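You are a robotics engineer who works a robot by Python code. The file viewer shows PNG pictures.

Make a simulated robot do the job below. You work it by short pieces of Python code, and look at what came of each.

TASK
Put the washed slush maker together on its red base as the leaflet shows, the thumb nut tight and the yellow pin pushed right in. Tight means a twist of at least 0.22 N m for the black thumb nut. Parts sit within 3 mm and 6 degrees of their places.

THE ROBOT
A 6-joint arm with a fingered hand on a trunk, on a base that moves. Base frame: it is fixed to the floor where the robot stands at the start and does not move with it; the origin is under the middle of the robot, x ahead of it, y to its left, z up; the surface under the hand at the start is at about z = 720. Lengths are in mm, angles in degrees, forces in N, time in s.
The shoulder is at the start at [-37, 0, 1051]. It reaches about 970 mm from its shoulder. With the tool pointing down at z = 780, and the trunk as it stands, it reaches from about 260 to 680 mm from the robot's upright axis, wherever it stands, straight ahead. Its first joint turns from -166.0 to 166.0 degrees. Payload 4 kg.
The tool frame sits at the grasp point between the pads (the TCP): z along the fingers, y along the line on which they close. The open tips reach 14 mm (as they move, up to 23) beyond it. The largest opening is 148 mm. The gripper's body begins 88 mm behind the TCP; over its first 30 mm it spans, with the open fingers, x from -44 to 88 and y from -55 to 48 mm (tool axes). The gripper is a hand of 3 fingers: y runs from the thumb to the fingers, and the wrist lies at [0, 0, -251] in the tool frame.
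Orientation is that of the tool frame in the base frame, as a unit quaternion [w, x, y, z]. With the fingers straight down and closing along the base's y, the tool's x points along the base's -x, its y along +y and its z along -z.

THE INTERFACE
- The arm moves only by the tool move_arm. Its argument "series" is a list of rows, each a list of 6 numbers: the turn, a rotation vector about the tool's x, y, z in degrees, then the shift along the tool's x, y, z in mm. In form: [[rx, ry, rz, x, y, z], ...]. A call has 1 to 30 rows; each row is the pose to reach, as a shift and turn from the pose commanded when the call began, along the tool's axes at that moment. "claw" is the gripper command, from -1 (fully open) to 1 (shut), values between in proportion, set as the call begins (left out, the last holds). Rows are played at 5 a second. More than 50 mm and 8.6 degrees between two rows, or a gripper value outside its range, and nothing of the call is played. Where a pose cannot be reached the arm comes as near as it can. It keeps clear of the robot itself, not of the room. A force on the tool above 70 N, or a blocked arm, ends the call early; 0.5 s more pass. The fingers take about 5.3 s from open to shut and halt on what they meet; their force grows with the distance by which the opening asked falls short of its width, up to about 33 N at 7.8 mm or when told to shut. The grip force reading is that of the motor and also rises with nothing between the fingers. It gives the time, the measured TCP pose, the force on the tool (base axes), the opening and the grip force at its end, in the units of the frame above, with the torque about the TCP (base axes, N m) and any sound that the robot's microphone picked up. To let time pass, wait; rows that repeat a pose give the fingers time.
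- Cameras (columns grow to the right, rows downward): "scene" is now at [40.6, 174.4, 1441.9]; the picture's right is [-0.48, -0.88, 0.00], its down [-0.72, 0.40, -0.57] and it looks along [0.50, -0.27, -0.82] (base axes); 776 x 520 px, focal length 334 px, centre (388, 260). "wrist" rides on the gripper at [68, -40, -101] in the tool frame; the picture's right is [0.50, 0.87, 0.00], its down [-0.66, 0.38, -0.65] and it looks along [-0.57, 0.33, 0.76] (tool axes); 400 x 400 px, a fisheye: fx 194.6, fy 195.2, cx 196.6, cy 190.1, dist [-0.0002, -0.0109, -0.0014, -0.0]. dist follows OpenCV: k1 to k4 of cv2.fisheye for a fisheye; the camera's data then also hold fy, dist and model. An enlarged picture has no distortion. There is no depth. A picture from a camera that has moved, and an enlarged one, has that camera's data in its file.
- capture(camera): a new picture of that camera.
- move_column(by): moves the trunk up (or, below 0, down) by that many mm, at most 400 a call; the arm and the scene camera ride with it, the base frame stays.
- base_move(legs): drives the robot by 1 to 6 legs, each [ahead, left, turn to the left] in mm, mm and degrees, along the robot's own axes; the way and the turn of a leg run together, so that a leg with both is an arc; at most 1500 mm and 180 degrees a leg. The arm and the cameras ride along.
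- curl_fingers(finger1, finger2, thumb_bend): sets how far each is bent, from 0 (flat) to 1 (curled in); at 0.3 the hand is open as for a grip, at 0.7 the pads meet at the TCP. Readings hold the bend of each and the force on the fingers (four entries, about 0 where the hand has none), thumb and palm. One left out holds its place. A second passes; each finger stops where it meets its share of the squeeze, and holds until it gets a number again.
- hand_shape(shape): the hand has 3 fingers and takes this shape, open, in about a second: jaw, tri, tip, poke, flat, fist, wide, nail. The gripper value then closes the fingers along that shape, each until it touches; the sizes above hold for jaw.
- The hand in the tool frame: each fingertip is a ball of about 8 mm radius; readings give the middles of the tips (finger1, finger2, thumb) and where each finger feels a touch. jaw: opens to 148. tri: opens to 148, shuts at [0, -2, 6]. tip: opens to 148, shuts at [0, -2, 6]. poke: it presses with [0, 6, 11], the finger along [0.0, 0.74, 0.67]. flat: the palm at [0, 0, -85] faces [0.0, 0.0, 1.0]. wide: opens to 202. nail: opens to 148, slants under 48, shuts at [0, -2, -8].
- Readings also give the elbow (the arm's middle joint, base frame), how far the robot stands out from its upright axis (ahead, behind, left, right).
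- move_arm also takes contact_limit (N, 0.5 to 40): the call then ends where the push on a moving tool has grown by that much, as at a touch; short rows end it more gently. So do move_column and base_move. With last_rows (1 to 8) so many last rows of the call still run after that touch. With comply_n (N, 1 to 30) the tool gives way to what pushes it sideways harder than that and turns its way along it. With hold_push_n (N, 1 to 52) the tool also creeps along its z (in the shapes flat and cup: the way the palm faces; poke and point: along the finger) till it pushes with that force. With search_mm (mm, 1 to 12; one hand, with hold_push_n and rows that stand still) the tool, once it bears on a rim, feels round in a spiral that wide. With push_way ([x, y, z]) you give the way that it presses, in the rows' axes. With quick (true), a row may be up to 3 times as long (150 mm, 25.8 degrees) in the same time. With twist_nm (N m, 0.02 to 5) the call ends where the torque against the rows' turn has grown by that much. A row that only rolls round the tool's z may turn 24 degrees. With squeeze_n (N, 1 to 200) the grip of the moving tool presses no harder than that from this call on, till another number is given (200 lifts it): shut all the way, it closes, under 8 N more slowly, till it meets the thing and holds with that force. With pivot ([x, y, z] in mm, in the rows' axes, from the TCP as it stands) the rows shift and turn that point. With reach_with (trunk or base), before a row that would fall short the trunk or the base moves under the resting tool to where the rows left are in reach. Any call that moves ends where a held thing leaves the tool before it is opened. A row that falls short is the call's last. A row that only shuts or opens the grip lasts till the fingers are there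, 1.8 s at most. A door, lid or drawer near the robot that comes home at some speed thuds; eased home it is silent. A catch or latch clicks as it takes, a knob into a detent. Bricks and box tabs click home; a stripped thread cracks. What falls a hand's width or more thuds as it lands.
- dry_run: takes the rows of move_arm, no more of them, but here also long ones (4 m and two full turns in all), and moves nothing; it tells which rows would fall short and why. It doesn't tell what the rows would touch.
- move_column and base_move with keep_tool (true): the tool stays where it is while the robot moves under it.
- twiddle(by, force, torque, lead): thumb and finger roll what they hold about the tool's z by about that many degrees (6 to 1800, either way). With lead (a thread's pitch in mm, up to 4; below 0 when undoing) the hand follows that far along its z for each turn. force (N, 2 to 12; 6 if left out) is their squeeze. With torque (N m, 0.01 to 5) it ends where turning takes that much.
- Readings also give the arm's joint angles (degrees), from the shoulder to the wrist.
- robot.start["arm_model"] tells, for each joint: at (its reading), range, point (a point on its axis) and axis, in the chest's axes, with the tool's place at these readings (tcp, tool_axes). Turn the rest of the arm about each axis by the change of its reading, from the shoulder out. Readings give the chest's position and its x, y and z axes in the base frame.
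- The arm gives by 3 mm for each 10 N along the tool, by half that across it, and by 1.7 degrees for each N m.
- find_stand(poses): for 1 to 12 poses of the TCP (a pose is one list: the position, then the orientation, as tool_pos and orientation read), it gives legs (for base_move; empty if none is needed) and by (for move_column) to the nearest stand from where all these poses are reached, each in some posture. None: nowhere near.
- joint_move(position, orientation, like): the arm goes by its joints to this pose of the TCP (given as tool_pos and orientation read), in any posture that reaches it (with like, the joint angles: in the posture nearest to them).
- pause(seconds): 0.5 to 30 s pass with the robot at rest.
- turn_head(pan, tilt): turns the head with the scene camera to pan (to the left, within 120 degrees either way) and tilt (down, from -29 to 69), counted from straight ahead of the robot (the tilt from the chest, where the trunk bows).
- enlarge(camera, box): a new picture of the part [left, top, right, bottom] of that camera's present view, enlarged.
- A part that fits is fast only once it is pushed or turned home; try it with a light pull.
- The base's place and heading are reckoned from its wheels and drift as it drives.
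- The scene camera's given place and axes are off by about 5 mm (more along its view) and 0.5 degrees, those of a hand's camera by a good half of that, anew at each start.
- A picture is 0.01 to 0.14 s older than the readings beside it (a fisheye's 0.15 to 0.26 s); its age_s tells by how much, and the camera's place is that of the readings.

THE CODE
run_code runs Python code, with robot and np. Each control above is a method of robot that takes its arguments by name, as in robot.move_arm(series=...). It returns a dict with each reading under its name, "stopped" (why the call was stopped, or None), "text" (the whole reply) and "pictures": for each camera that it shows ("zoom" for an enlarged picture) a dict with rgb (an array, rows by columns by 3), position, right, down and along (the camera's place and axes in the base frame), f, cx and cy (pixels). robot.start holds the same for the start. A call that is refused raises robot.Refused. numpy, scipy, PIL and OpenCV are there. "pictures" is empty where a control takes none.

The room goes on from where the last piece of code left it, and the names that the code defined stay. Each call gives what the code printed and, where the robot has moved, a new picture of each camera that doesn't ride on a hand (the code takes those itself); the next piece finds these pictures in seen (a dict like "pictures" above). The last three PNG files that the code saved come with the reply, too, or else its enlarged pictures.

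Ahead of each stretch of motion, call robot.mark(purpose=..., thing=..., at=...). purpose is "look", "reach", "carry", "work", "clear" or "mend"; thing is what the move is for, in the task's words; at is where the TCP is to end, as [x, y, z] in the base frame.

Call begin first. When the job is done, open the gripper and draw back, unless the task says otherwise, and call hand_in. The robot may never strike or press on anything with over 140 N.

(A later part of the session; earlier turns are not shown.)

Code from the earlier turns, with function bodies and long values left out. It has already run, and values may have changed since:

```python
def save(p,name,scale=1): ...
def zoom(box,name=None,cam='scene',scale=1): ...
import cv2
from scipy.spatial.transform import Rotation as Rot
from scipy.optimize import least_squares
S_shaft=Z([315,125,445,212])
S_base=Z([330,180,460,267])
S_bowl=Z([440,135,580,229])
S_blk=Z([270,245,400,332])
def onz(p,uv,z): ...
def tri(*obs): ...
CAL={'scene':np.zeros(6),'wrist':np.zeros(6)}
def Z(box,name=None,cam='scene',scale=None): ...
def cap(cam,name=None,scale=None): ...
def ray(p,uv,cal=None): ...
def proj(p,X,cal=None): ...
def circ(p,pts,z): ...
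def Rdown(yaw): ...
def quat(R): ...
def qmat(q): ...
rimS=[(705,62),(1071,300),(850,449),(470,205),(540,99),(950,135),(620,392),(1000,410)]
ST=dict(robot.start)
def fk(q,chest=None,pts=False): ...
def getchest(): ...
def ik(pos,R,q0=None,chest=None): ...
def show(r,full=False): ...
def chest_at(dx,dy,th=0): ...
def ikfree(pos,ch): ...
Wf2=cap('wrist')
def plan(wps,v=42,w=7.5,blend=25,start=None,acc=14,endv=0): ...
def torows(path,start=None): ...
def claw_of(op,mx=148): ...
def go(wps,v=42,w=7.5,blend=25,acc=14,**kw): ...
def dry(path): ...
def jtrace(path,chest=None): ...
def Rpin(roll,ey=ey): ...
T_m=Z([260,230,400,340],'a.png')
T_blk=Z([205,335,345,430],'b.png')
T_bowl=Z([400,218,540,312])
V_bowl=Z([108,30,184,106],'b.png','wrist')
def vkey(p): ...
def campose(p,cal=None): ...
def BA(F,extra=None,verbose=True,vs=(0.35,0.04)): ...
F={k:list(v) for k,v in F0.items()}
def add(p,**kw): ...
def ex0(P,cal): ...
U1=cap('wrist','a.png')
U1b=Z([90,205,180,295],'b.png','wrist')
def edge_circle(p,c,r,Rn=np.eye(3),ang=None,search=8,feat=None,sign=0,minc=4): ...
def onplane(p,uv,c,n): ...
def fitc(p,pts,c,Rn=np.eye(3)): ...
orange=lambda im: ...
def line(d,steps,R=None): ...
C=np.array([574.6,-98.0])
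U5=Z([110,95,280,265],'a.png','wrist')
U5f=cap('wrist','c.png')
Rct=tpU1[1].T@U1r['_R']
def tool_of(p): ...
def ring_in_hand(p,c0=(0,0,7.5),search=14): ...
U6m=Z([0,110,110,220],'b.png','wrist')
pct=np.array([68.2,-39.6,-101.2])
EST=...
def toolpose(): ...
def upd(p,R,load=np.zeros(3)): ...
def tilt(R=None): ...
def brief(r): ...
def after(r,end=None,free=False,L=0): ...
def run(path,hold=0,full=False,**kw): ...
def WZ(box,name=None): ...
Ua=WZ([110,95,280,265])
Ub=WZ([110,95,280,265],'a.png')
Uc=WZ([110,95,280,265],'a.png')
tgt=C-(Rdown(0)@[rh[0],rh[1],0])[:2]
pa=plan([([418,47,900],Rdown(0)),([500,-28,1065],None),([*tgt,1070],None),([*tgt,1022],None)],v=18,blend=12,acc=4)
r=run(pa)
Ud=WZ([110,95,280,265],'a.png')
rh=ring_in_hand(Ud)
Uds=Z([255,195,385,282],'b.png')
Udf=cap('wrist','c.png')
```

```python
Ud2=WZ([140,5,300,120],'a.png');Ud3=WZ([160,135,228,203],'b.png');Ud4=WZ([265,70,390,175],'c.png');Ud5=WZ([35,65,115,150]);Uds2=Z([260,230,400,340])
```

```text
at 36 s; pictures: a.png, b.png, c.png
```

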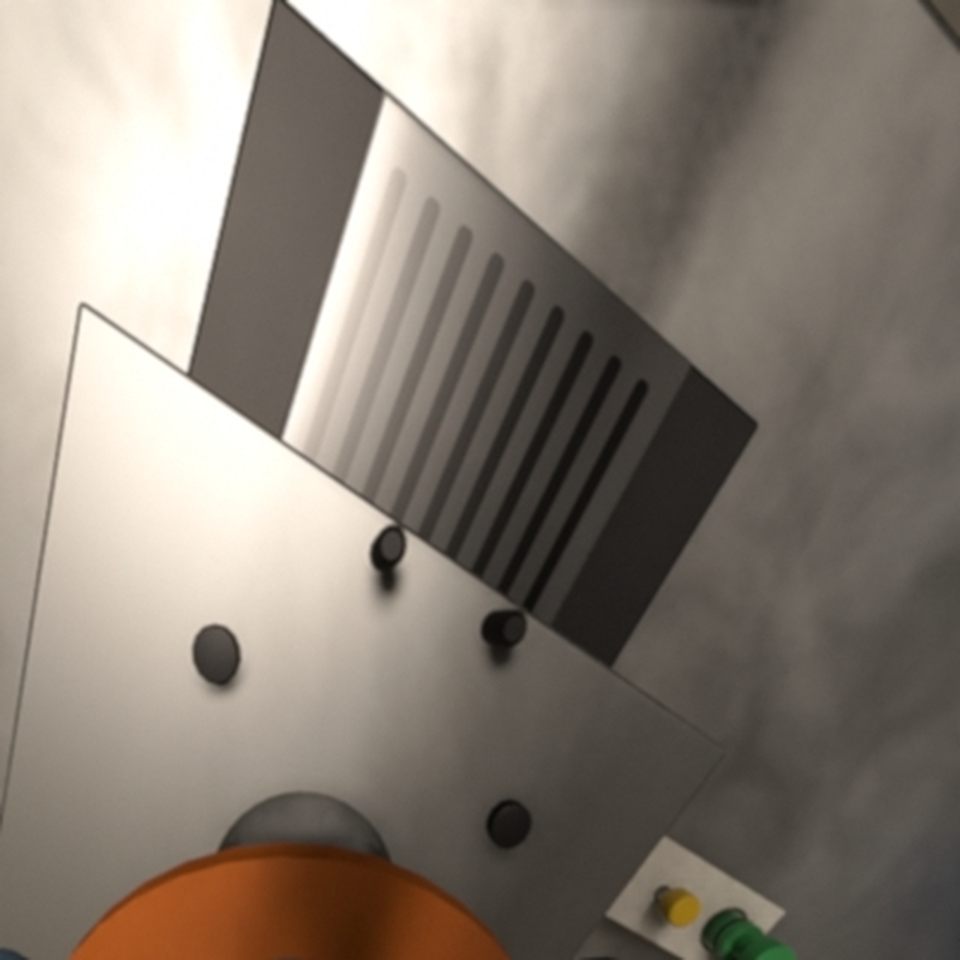

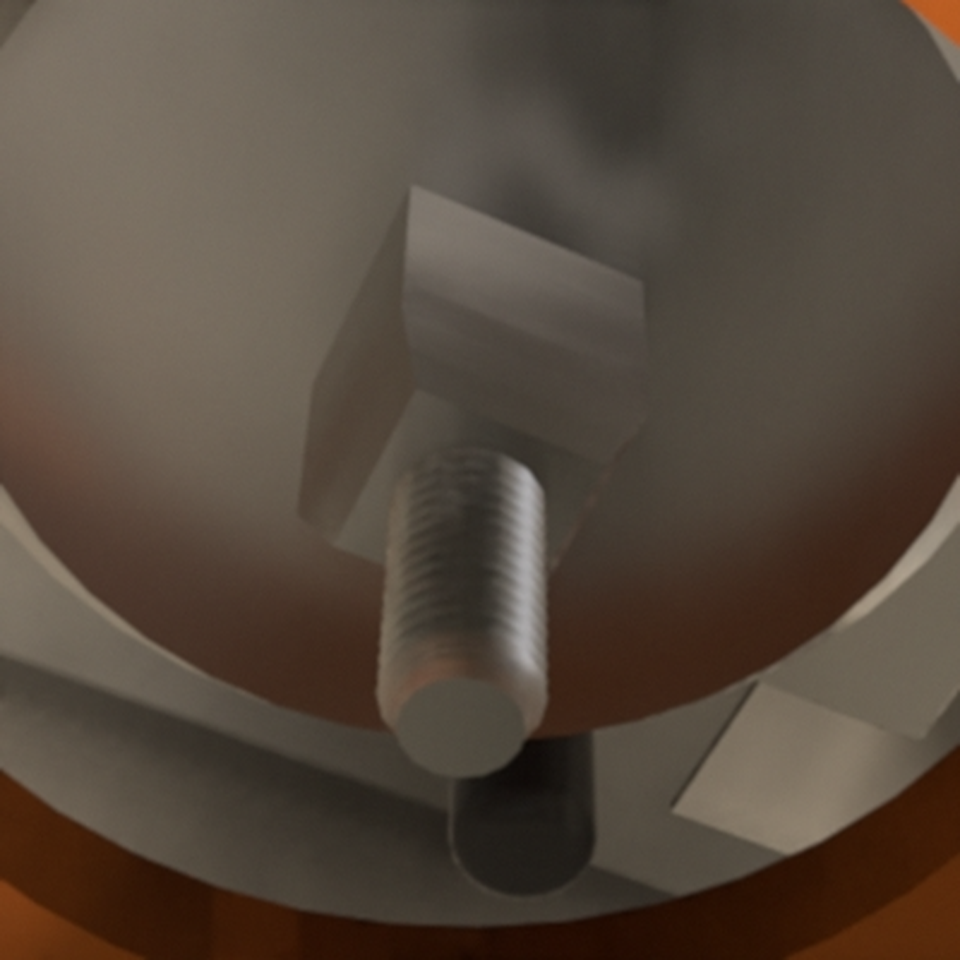

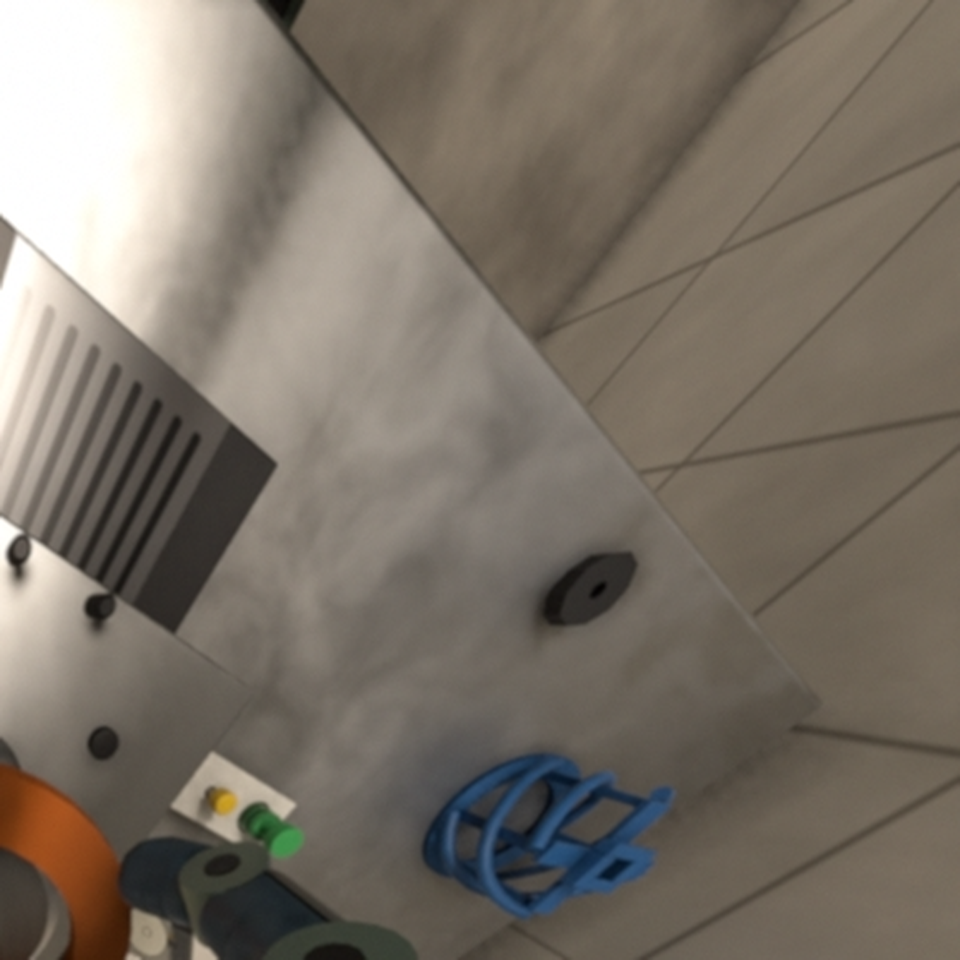

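```python
add(Ud2,padFR=(216,654),padFL=(511,825),postR=(390,546),postL=(513,628),cFL=(724,751),cFR=(81,302),pin=(682,909),blk1=(786,912),blk2=(606,916),blk3=(665,835),tray=(758,424))
add(Ud3,tip=(461,727),sqFR=(413,186),sqFL=(642,282))
add(Ud4,nut=(598,590),plg=(287,842))
add(Uds,tip=(555,429),padBL=(393,758),cBL=(137,738),sqFL=(570,560),sqFR=(627,533))
add(U1b,pin=(330,482),plg=(611,699),blk1=(859,340),blk2=(246,338),blk3=(282,185),blk4=(776,463))
add(T_blk,blk3=(712,232),blk4=(349,278));add(S_blk,blk3=(699,253),blk4=(319,294))
add(S_shaft,sqFL=(638,250),sqFR=(690,227))
add(U6m,padFL=(706,654),padFR=(209,514),padBL=(727,846),postR=(229,462),postL=(458,531))
add(U5,pin=(365,485),blk1=(571,456),blk2=(300,459),blk3=(338,364))
add(Uc,pin=(301,785),blk2=(219,717),blk4=(505,812)) if False else add(Uc,pin=(301,785),blk2=(219,717),blk1=(589,713))
tp,tR=tool_of(Ud);o,R=campose(Ud);ring_cam=R.T@(tp+tR@rh[:3]-o)
HANDPTS=[(ring_cam,np.array([0.7,-3.2,7.2]),np.array([.5,.5,.8]))]
def cam2tool(c,cal=None):
    e=(cal or CAL)['wrist'];return pct+Rct@(e[:3]+cv2.Rodrigues(np.radians(e[3:]))[0]@c)
def ex1(P,cal):
    r=ex0(P,cal)+[(P['blk1'][2]-P['blk3'][2])/.3,(P['blk1'][2]-P['blk4'][2])/.3,(P['sqFL'][2]-P['sqFR'][2])/.2]
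    for c,t,s in HANDPTS: r+=list((cam2tool(c,cal)-t)/s)
    return r
P=BA(F,ex1,vs=(0.8,0.15))
```

```text
cost 40.7 scene [ 2.28  1.52 -6.79 -0.   -0.56  0.1 ] [1.66 1.66 1.42 0.14 0.16 0.15]
wrist [ 0.84 -0.71  0.37  0.1  -0.05  0.  ] [0.55 0.66 0.67 0.12 0.12 0.13] old [-1.74  1.77  0.3 ]
scene [  40.6  174.4 1441.9] [ 0.38 -0.12 -0.15  0.03  0.02  0.06]
scene [ 142.5  -38.  1546.2] [-0.19  0.14  0.14 -0.02 -0.04 -0.02]
scene [ 143.4  -38.7 1546.3] [-0.08  0.04 -0.07 -0.02 -0.04 -0.03]
wrist [ 263.  -137.9 1288.6] [ 0.27 -0.08  0.57  0.09 -0.04 -0.04]
wrist [270.3  76.2 887.7] [-0.21  0.38 -0.71 -0.11 -0.04 -0.04]
wrist [324.5  31.5 906. ] [ 0.26  0.23  0.1  -0.02  0.06  0.06]
wrist [ 326.1   30.6 1027. ] [ 0.07 -0.29  0.75 -0.16  0.08  0.07]
wrist [ 326.2   30.5 1027.2] [ 0.59 -0.34  0.21  0.06  0.12  0.04]
wrist [ 372.5 -346.9 1387.5] [-0.35  0.02 -0.09  0.07 -0.2  -0.08]
wrist [ 504.5 -133.1 1123.9] [-0.68  0.15 -0.73  0.09 -0.02 -0.01]
tip [ 572.6   -97.61 1029.69] sd [0.87 0.77 0.99] px [0.5 0.4 0.8 1.2 1.5 1.7]
padFL [516.64 -49.78 877.5 ] sd [0.84 0.74 1.09] px [1.5 0.6 0.5 0.9 1.1 1.3]
padFR [ 524.8  -153.78  877.65] sd [0.88 0.76 1.1 ] px [1.8 0.7 0.2 0.5 1.3 0.8]
padBL [620.37 -41.49 877.41] sd [1.   0.85 1.13] px [1.6 1.1 0.6 1.2 1.7]
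postL [479.58 -86.58 895.36] sd [0.8  0.7  1.03] px [0.2 1.5 0.6 1.7 0.2 1.2]
postR [ 482.52 -123.39  895.37] sd [0.81 0.72 1.03] px [1.  0.7 0.7 1.2 1.3 1.1]
cFL [466.25  -2.11 869.45] sd [0.81 0.75 1.08] px [0.9 0.9 0.9 2.8 1. ]
cFR [ 482.26 -208.85  869.54] sd [0.93 0.77 1.09] px [1.1 1.9 0.2 1.6 0.5]
cBL [662.53  14.07 869.65] sd [1.22 0.95 1.18] px [0.7 5.6 1.5 0.7]
pin [508.27  88.16 773.63] sd [0.98 0.81 1.21] px [0.5 0.6 1.1 0.8 3.7 2.5 0.7 0.7]
plg [504.51 134.01 795.48] sd [1.   0.85 1.18] px [0.5 1.7 0.6 1.8 1.  0.4]
nut [306.61 202.74 740.21] sd [0.99 1.03 1.48] px [0.2 0.9 0.2 0.4]
blk1 [480.77 154.74 744.11] sd [0.99 0.9  1.27] px [1.6 1.3 0.9 1.  0.8 0.8 0.8 1.4]
blk2 [530.91  69.42 744.12] sd [1.05 0.84 1.28] px [1.7 1.4 0.7 3.1 0.7 0.3 2. ]
tray [366.49 -10.03 727.37] sd [0.87 0.81 1.37] px [0.6 0.8 0.6 0.7 0.2]
cBR [ 678.87 -193.15  869.24] sd [1.34 1.09 1.19] px [1.8 2.2]
a1 [440.04 351.05 804.98] sd [1.54 1.34 2.08] px [0.2 0.2]
a2 [425.02 293.83 803.78] sd [1.4  1.18 2.  ] px [0.4 0.3]
a3 [395.95 371.7  804.7 ] sd [1.5  1.41 2.11] px [0.9 0.8]
a4 [423.93 321.12 816.18] sd [1.44 1.24 1.98] px [0. 0.]
a5 [412.4  349.06 818.2 ] sd [1.48 1.33 2.03] px [0.9 0.8]
k1 [ 517.98 -340.05  825.28] sd [1.31 0.91 1.52] px [0.5 0.6 0.2]
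k2 [ 499.29 -371.54  825.49] sd [1.35 0.94 1.56] px [0.9 0.1 0.7]
k3 [ 548.05 -358.29  826.25] sd [1.5  0.97 2.14] px [1.1 0.9]
blk3 [487.6   66.07 744.06] sd [0.97 0.8  1.27] px [1.6 1.1 0.9 0.1 1.7]
sqFR [ 566.3  -104.95  995.16] sd [0.88 0.77 1.06] px [0.7 0.6 0.3]
sqFL [565.15 -91.23 995.15] sd [0.88 0.78 1.06] px [0.9 1.7 1. ]
blk4 [523.55 158.28 744.09] sd [1.12 0.94 1.29] px [1.  1.  0.1]
at 36 s; pictures: none, as the robot has not moved
```

```python
def true_tool(p):
    """tool pose that goes with the refined camera pose"""
    o,R=campose(p);e=CAL['wrist'];Rc=Rct@cv2.Rodrigues(np.radians(e[3:]))[0];pc=pct+Rct@e[:3]
    Rt=R@Rc.T;return o-Rt@pc,Rt
def ring_in_hand(p,c0=(0,0,7.5),search=14):
    tp,tR=true_tool(p);c=tp+tR@c0
    po=edge_circle(p,c,50,tR,search=search,feat=orange,sign=-1);pi=edge_circle(p,c,34.5,tR,search=search,feat=orange,sign=1)
    def f(v):
        Rn=tR@Rot.from_rotvec([v[3],v[4],0]).as_matrix();cc=tp+tR@v[:3]
        return np.r_[[np.linalg.norm(onplane(p,uv,cc,Rn[:,2])-cc)-49.85 for uv in po],[np.linalg.norm(onplane(p,uv,cc,Rn[:,2])-cc)-34.41 for uv in pi]]
    s=least_squares(f,[*c0,0,0],loss='cauchy',f_scale=.15);print('ring top in tool',s.x[:3],'tilt',np.degrees(s.x[3:]),round(np.median(abs(s.fun)),2),'world',tp+tR@s.x[:3],'tool',tp,tilt(tR));return s.x,tp+tR@s.x[:3]
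rh,rw=ring_in_hand(Ud)
print('scene ring',fitc(Uds,edge_circle(Uds,rw,34.4,search=10,feat=orange,sign=1,minc=15),rw),fitc(Uds,edge_circle(Uds,rw,49.85,ang=np.arange(-80,80,4),search=10,feat=orange,sign=-1,minc=15),rw))
C=P['tip'][:2]
print('top',fitc(Ud,edge_circle(Ud,np.r_[C,995.15],29,ang=np.arange(-70,130,5),search=5),np.r_[C,995.15]))
def linedist(p,uv,c):
    o,d=ray(p,uv);n=np.cross(d,[0,0,1]);n/=np.linalg.norm(n);return (o-np.r_[c,0])@n
print('cyl radius',[round(linedist(S_shaft,uv,C),2) for uv in [(508,400),(796,400),(522,600),(791,600)]],[round(linedist(Ud,uv,C),2) for uv in [(268,340),(683,340)]])
print('bottom',circ(T_m,[(580,479),(698,385),(500,440),(660,452),(535,469)],869.5))
print('cyl in old',circ(S_base,[(385,130),(516,203),(646,125),(440,184),(600,177)],869.5))
print('ring-cyl',rw[:2]-C, 'sq angle',np.degrees(np.arctan2(*(P['sqFL']-P['sqFR'])[:2])),'machine',np.degrees(np.arctan2(*(P['cFL']-P['cFR'])[:2])),np.degrees(np.arctan2(*(P['padFL']-P['padFR'])[:2])))
```

```text
ring top in tool [ 0.53 -3.19  7.27] tilt [0.48 0.45] 0.12 world [ 572.37  -98.19 1015.95] tool [ 572.92  -94.97 1023.21] (array([ 0.01, -0.22]), -0.26)
scene ring (array([ 571.52,  -97.55, 1015.95]), np.float64(34.53), 0.05, 38) (array([ 572.04,  -99.03, 1015.95]), np.float64(48.27), 0.04, 15)
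top (array([572.55, -97.62, 995.15]), np.float64(29.62), 0.05, 38)
cyl radius [np.float64(-34.27), np.float64(34.1), np.float64(-34.41), np.float64(33.86)] [np.float64(31.87), np.float64(-32.58)]
bottom (array([572.2 , -97.72,  33.07]), np.float64(0.06185654127473583))
cyl in old (array([573.96, -98.29,  34.3 ]), np.float64(0.6685611531151849))
ring-cyl [-0.23 -0.57] sq angle -4.7779824950091 machine -4.429073615269659 -4.48510467079911
at 36 s; pictures: none, as the robot has not moved
```

```python
def setest(p,v=0.05):
    tp,tR=true_tool(p);f=np.array(ST['force']);f=f if np.linalg.norm(f)>2 else np.zeros(3);zt=tR[:,2]
    EST.update(p=tp-(0.15*f+0.15*(f@zt)*zt),R=tR,v=v,vr=v)
setest(Ud)
p0,R0=toolpose();p1=p0+[.4,.45,-3]
path=[(p1-[0,0,d],R0) for d in [0,4,7,9.5,12,14.5,17,20,24,29,34,39,44,49,54,59,63,67,70,72]]
r=run(path,contact_limit=2.0)
Ue=WZ([110,95,280,265]);ring_in_hand(Ue);Uef=cap('wrist','a.png');Z([255,215,385,302],'b.png')
```

```text
time: 38.6 | tool_pos: [573.4, -94.0, 996.9] | orientation: [0.0, 0.001, 1.0, -0.003] | force: [0.2, -0.3, -1.1] | torque: [-0.03, 0.02, -0.01] | opening: 91.0 | grip_force: 3.1 | finger forces: [2.5, 0.0, 0.0, 0.0, 2.6, 0.0] | fingertips: [[46.0, 27.9, 5.9], [-41.6, 24.3, 6.1], [0.2, -58.0, 6.4]] | touch: [[40.6, 24.2, 7.7], -, [1.1, -51.9, 7.2]] | joint angles: [-14.4, 24.4, 0.0, 104.8, -2.3, 45.6, -73.8] | joints allow a turn about the tool's z of: [240.0, -90.0] | chest position: [66.7, -214.2, 1158.6] | stopped in row 10: the force on the tool changed by as much as was asked; the commanded pose now lies on the row's line, as far along as the tool got
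  est [573.4  -94.01 997.16] tilt,yaw [-0.   -0.34] -0.12
  cam says [573.2  -94.34 997.64] est [573.3  -94.17 997.4 ]
ring top in tool [-0.89 -2.94  9.39] tilt [-1.95 -4.64] 0.28 world [574.1  -97.31 988.25] tool [573.2  -94.34 997.64] (array([ 0.11, -0.15]), -0.15)
at 39 s; pictures: scene, a.png, b.png
```

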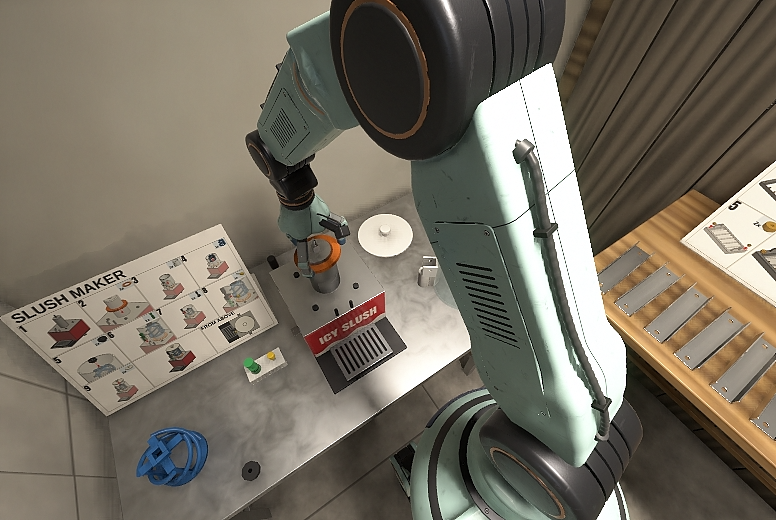

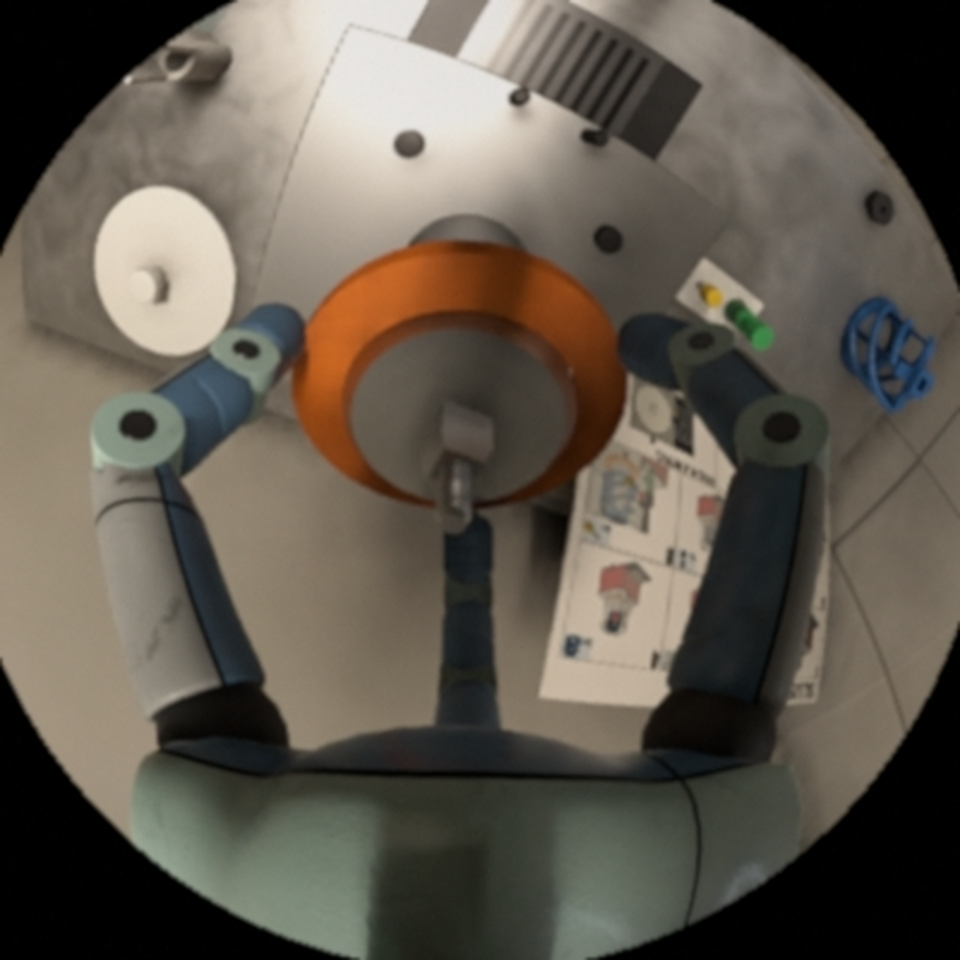

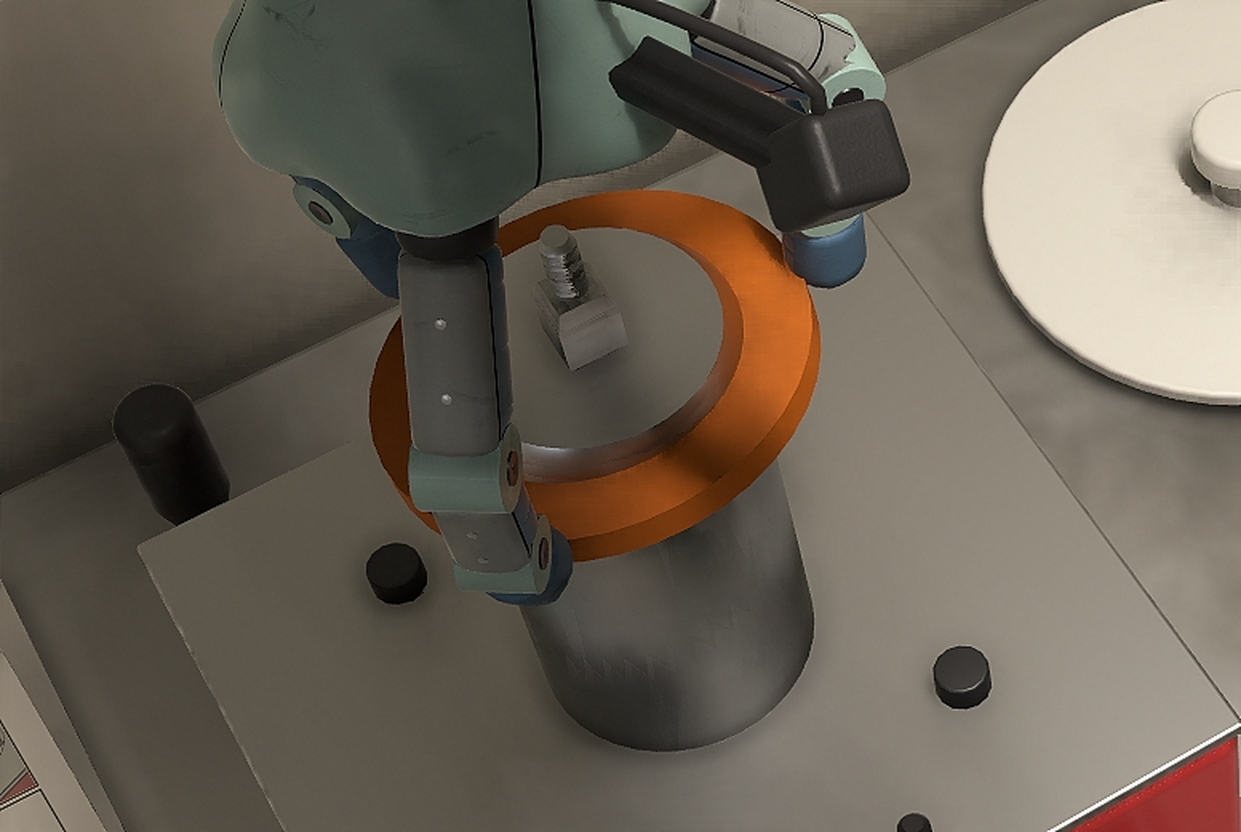

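```python
r=run(line([0,0,-49],[2,3,4,5,5,5,5,5,5,4,3,2,1]),contact_limit=6)
Uff=cap('wrist','a.png');Z([255,215,385,302],'b.png')
```

```text
time: 41.5 | tool_pos: [572.8, -93.1, 949.1] | orientation: [0.0, 0.002, 1.0, -0.003] | force: [-0.7, -0.3, 0.9] | torque: [-0.03, 0.03, -0.03] | opening: 90.7 | grip_force: 3.0 | finger forces: [2.5, 0.0, 0.0, 0.0, 3.0, 0.1] | fingertips: [[46.2, 27.0, 6.0], [-41.6, 24.3, 6.1], [0.2, -59.0, 5.3]] | touch: [[40.8, 23.2, 7.2], -, [0.2, -52.5, 5.6]] | joint angles: [-14.3, 29.3, 0.0, 106.2, -2.6, 39.3, -73.3] | joints allow a turn about the tool's z of: [240.0, -100.0] | chest position: [66.6, -214.3, 1158.6]
  est [573.11 -93.77 948.66] tilt,yaw [ 0.04 -0.28] -0.17
at 42 s; pictures: scene, a.png, b.png
```

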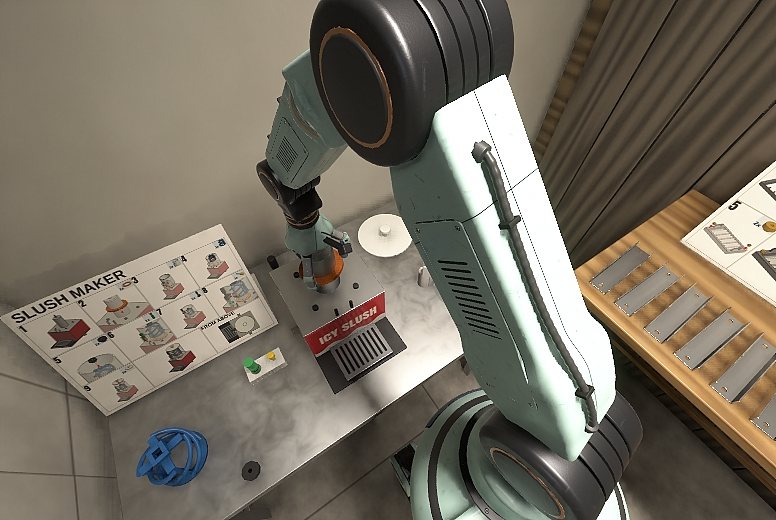

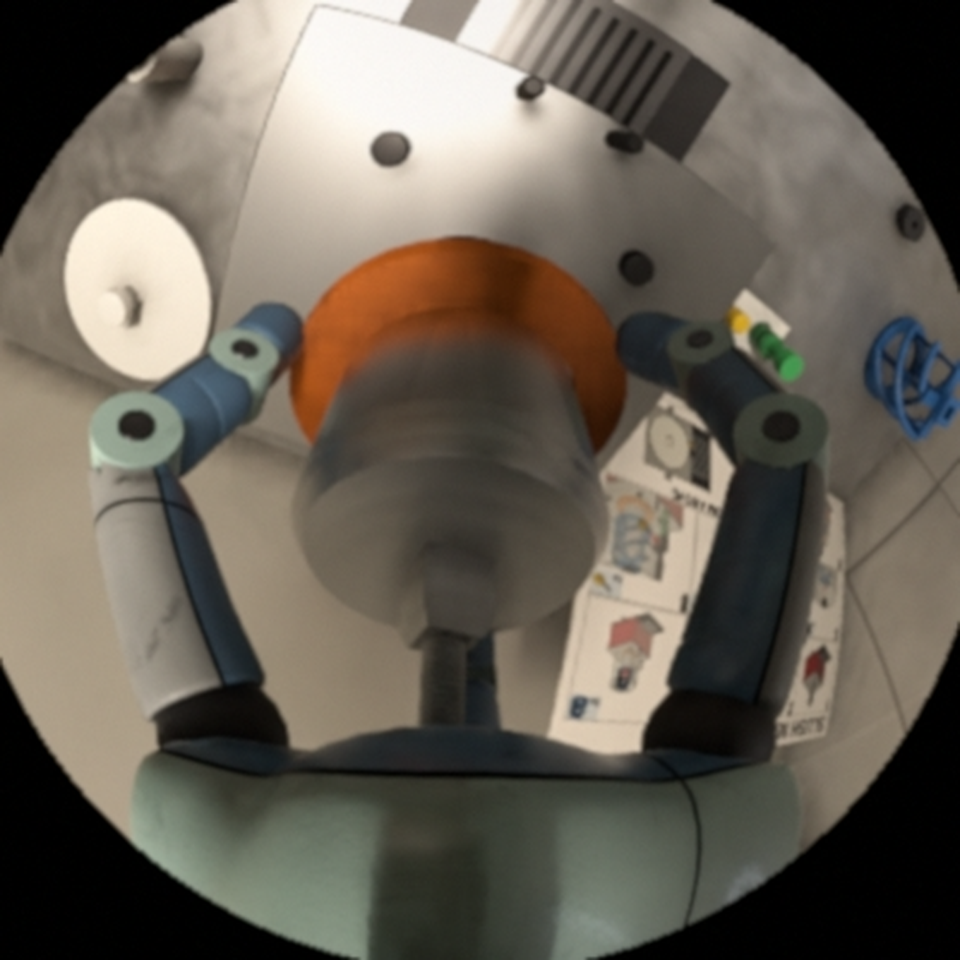

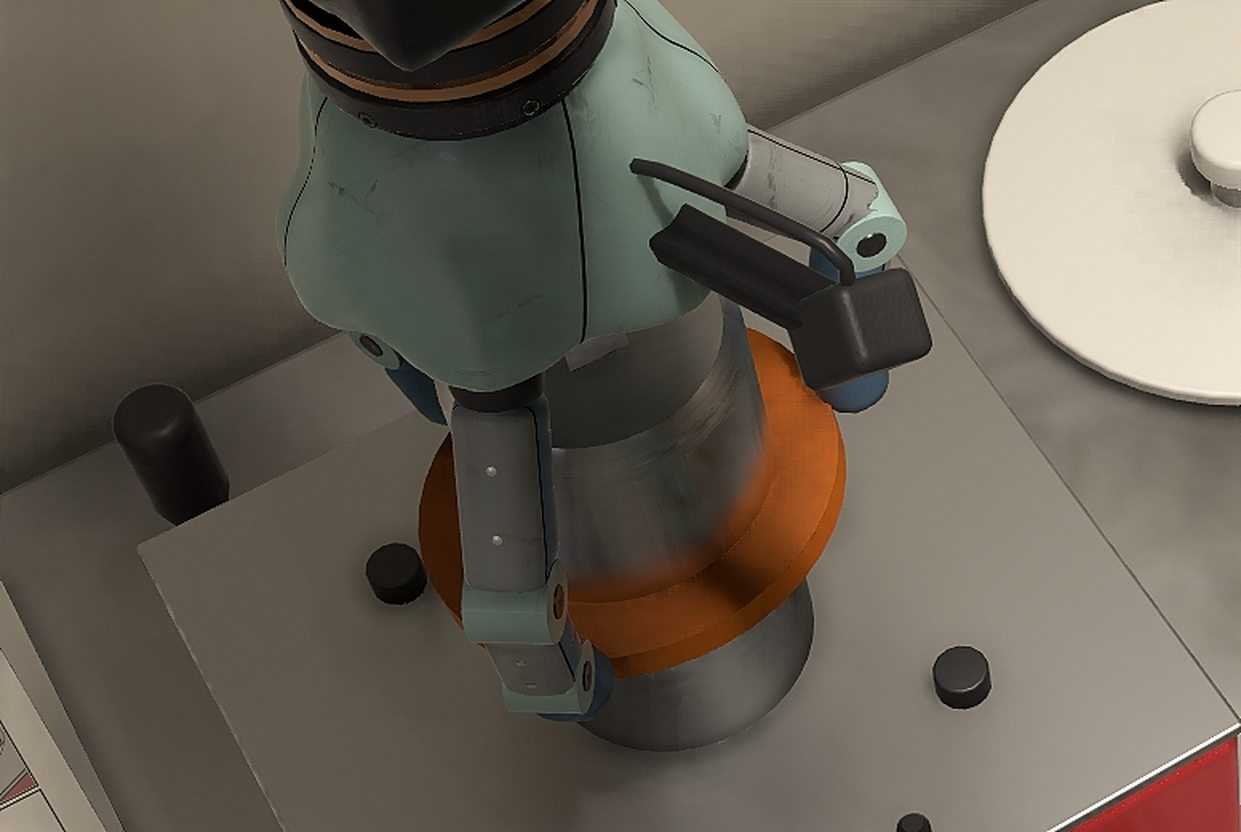

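```python
robot.mark(purpose='clear',thing='orange seal ring',at=[573,-94,1060])
r=robot.hand_shape(shape='wide');after(r,toolpose())
Ug=WZ([110,40,280,210],'a.png');Ugs=Z([255,215,385,302],'b.png')
c=np.r_[C,877.5];print(fitc(Ugs,edge_circle(Ugs,c,49.85,ang=np.arange(90,300,4),search=6,feat=orange,sign=-1,minc=8),c))
# bowl geometry
rimT=[(625,41),(969,320),(700,530),(353,250),(860,125),(450,88),(890,475),(480,462)]
rimV=[(440,194),(220,460),(560,884),(780,630),(300,242),(600,255),(400,822),(725,400)]
for zz in (880,885,890):
    print(zz,circ(S_bowl,rimS[:3]+rimS[4:6],zz),circ(T_bowl,rimT,zz),circ(V_bowl,rimV,zz))
print('bottom',circ(T_bowl,[(560,818),(300,620),(400,757),(740,765)],720.3),'collar',circ(T_bowl,[(570,683),(431,565),(686,600),(480,653)],720.3))
print('hole',circ(V_bowl,[(530,530),(605,440),(628,656),(560,620)],720.3))
```

```text
time: 42.4 | tool_pos: [572.8, -92.9, 948.9] | orientation: [0.0, 0.002, 1.0, -0.003] | force: [-0.3, 0.1, -0.2] | torque: [0.02, -0.01, 0.01] | opening: 170.2 | grip_force: 0.1 | finger forces: [0.0, 0.0, 0.1, 0.0, 0.0, 0.0] | fingertips: [[92.8, 53.8, -10.0], [-93.2, 54.0, -9.9], [-0.3, -103.6, -8.3]] | joint angles: [-14.3, 29.3, 0.0, 106.2, -2.6, 39.3, -73.4] | chest position: [66.7, -214.2, 1158.6]
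  est [573.02 -93.52 948.73] tilt,yaw [ 0.03 -0.3 ] -0.18
  cam says [573.26 -93.35 948.26] est [573.07 -93.48 948.63]
(array([572.6, -98.3, 877.5]), np.float64(49.81), 0.05, 44)
880 (array([ 478.56, -461.99,   85.66]), np.float64(0.9144705611445119)) (array([ 475.8 , -457.74,   85.64]), np.float64(0.44895593191239413)) (array([ 472.92, -454.69,   86.47]), np.float64(0.7373009746138592))
885 (array([ 474.62, -456.36,   84.91]), np.float64(0.9064037214060789)) (array([ 473.27, -454.6 ,   85.  ]), np.float64(0.4456090914882651)) (array([ 471.93, -453.63,   85.61]), np.float64(0.7300275419400037))
890 (array([ 470.69, -450.72,   84.15]), np.float64(0.8983368809456778)) (array([ 470.75, -451.47,   84.36]), np.float64(0.44226225034340416)) (array([ 470.93, -452.56,   84.76]), np.float64(0.7227541094450203))
bottom (array([ 470.32, -450.17,   82.81]), np.float64(0.43837363971911714)) collar (array([ 473.5 , -455.75,   41.34]), np.float64(0.2934879833236579))
hole (array([ 471.68, -453.26,   35.35]), np.float64(0.4627041017815188))
at 43 s; pictures: scene, a.png, b.png
```

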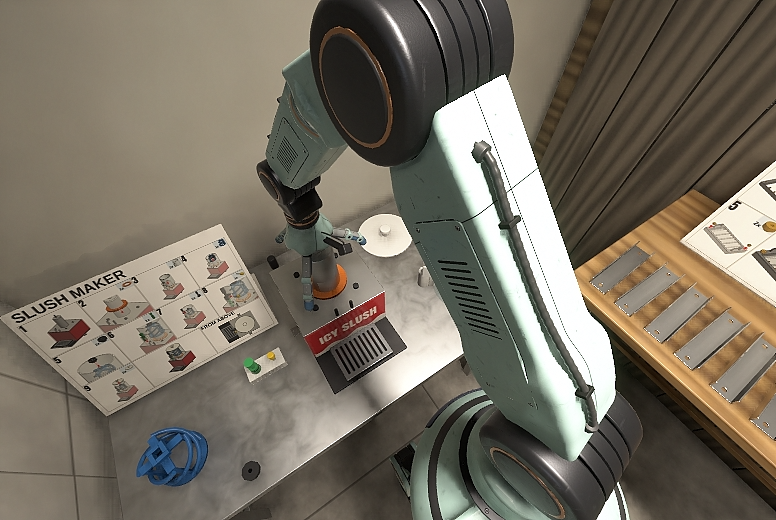

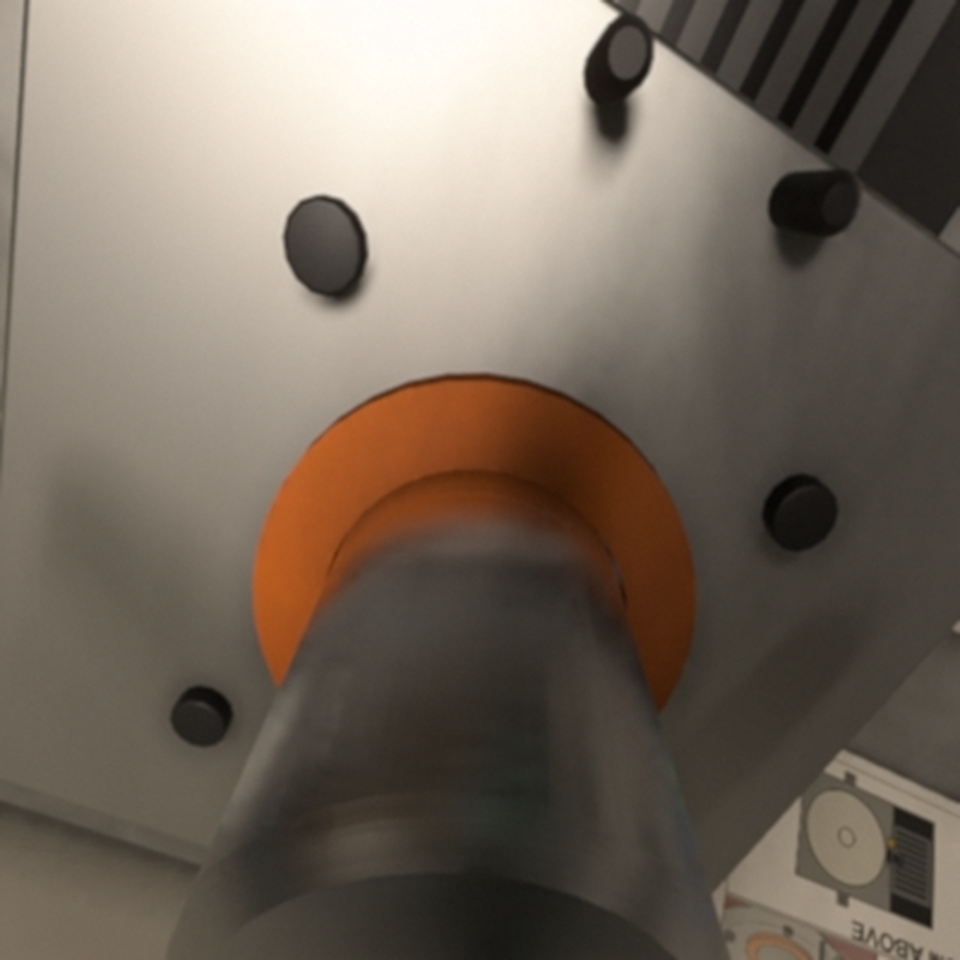

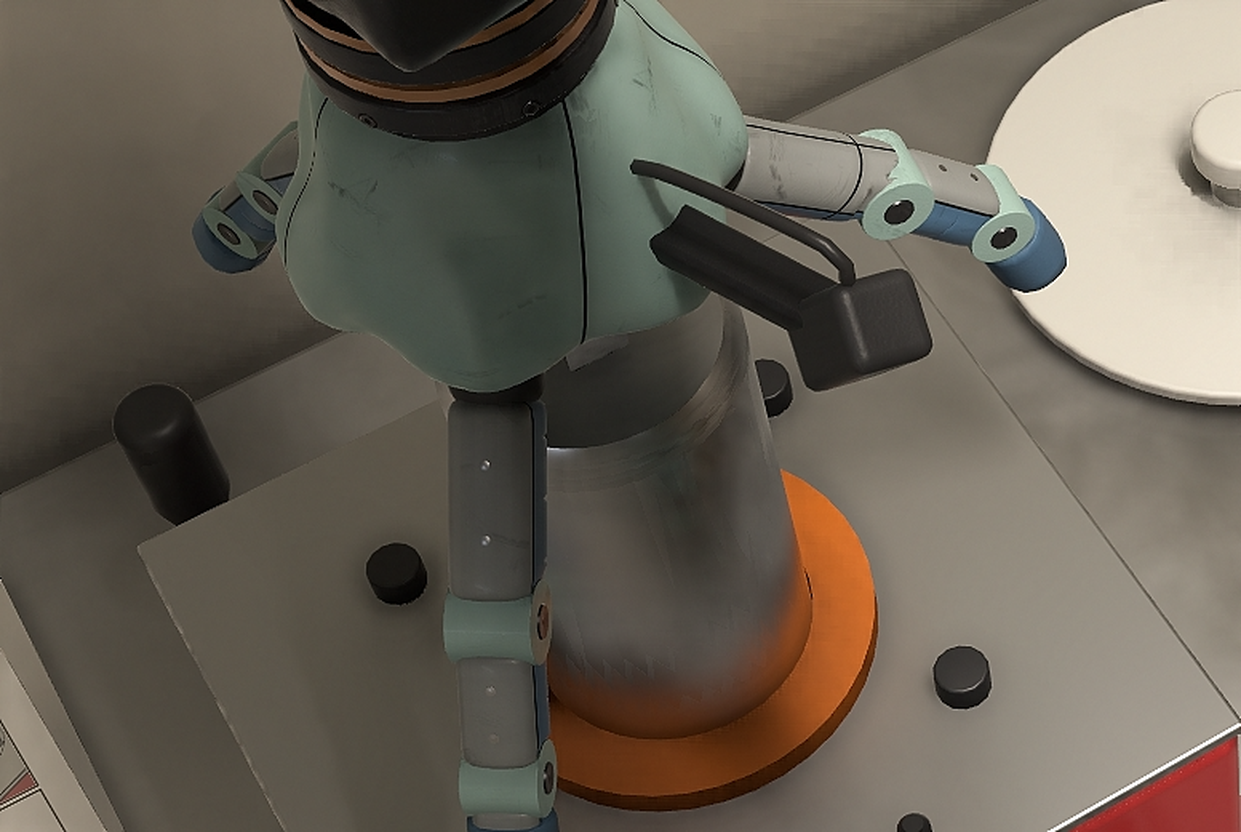

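```python
add(Ug,padFR=(324,243),padFL=(806,512),postR=(628,52),postL=(839,201),padBR=(198,722));add(Ugs,padFR=(962,668),padBL=(393,565))
Ugf=cap('wrist','a.png')
def cam_ray_tool(p,uv):
    tp,tR=true_tool(p);o,d=ray(p,uv);return (o-tp)@tR,d@tR
def thumbjoint(p,uv,x):
    o,d=cam_ray_tool(p,uv);return o+d*(x-o[0])/d[0]
for x in (8,9,10):
    print(x,'open148',thumbjoint(Wf2,(153,425),x),thumbjoint(Wf2,(179,319),x),'| 112',thumbjoint(U1,(132,426),x),thumbjoint(U1,(225,340),x),'| 94',thumbjoint(Udf,(136,426),x),thumbjoint(Udf,(244,348),x),'| ~20',thumbjoint(U5f,(256,436),x),thumbjoint(U5f,(381,400),x))
```

```text
8 open148 [  8.   -66.32 -47.18] [  8.   -78.55 -16.25] | 112 [  8.   -69.52 -49.41] [  8.   -65.96 -16.5 ] | 94 [  8.   -68.88 -49.03] [  8.   -61.13 -16.37] | ~20 [  8.   -48.73 -39.41] [  8.   -27.94 -13.26]
9 open148 [  9.   -65.87 -48.05] [  9.   -77.9  -17.63] | 112 [  9.   -69.02 -50.25] [  9.   -65.52 -17.88] | 94 [  9.   -68.39 -49.87] [  9.   -60.76 -17.75] | ~20 [  9.   -48.57 -40.41] [  9.   -28.12 -14.69]
10 open148 [ 10.   -65.42 -48.93] [ 10.   -77.25 -19.01] | 112 [ 10.   -68.51 -51.09] [ 10.   -65.08 -19.26] | 94 [ 10.   -67.9  -50.72] [ 10.   -60.4  -19.13] | ~20 [ 10.   -48.41 -41.41] [ 10.   -28.3  -16.13]
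at 43 s; pictures: a.png
```

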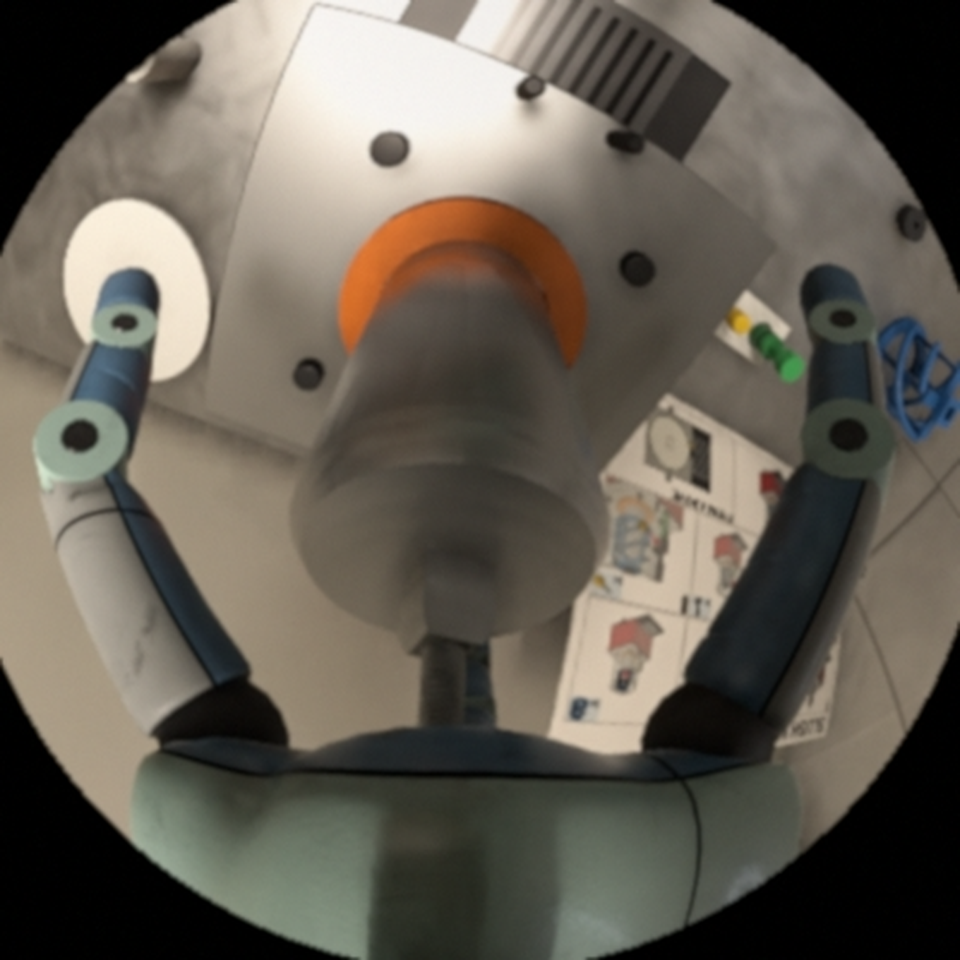

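```python
print(thumbjoint(Ugf,(80,436),9),thumbjoint(Ugf,(125,322),9))
bc=np.array([471.3,-452.5])
p0,R0=toolpose()
pa=plan([([*p0[:2],1055],Rdown(-18)),([520,-260,1050],Rdown(-70)),([*bc,980],Rdown(-138)),([*bc,905],Rdown(-150.7))],v=45,w=8.3,blend=12)
dry(pa)
robot.mark(purpose='reach',thing='clear bowl',at=[*bc,879])
r=run(pa,claw=-1)
B1=WZ([60,0,340,280],'a.png');B1f=cap('wrist','b.png')
```

```text
[  9.   -75.91 -57.  ] [  9.   -87.32 -26.21]
22 rows: every row is in reach
fingertips at the last pose, as now bent (base frame): [[582.0, -453.0, 916.0], [417.0, -546.0, 916.0], [420.0, -358.0, 917.0]]
time: 47.4 | tool_pos: [472.4, -451.2, 903.5] | orientation: [-0.005, 0.967, 0.255, -0.001] | force: [-0.2, -0.4, -1.0] | torque: [0.0, -0.01, 0.0] | opening: 201.1 | grip_force: 0.2 | finger forces: [0.0, 0.0, 0.0, 0.0, 0.0, 0.0] | fingertips: [[96.0, 55.5, -12.0], [-95.5, 54.7, -11.6], [-0.7, -109.3, -14.5]] | joint angles: [32.7, 30.7, 0.0, 116.0, 6.5, 29.3, 22.4] | joints allow a turn about the tool's z of: [150.0, -190.0] | chest position: [66.6, -214.1, 1158.6]
  est [ 471.81 -451.9   904.31] tilt,yaw [-0.08  0.16] -150.63
  cam says [ 472.55 -452.46  903.85] est [ 472.04 -452.08  904.16]
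at 47 s; pictures: scene, a.png, b.png
```

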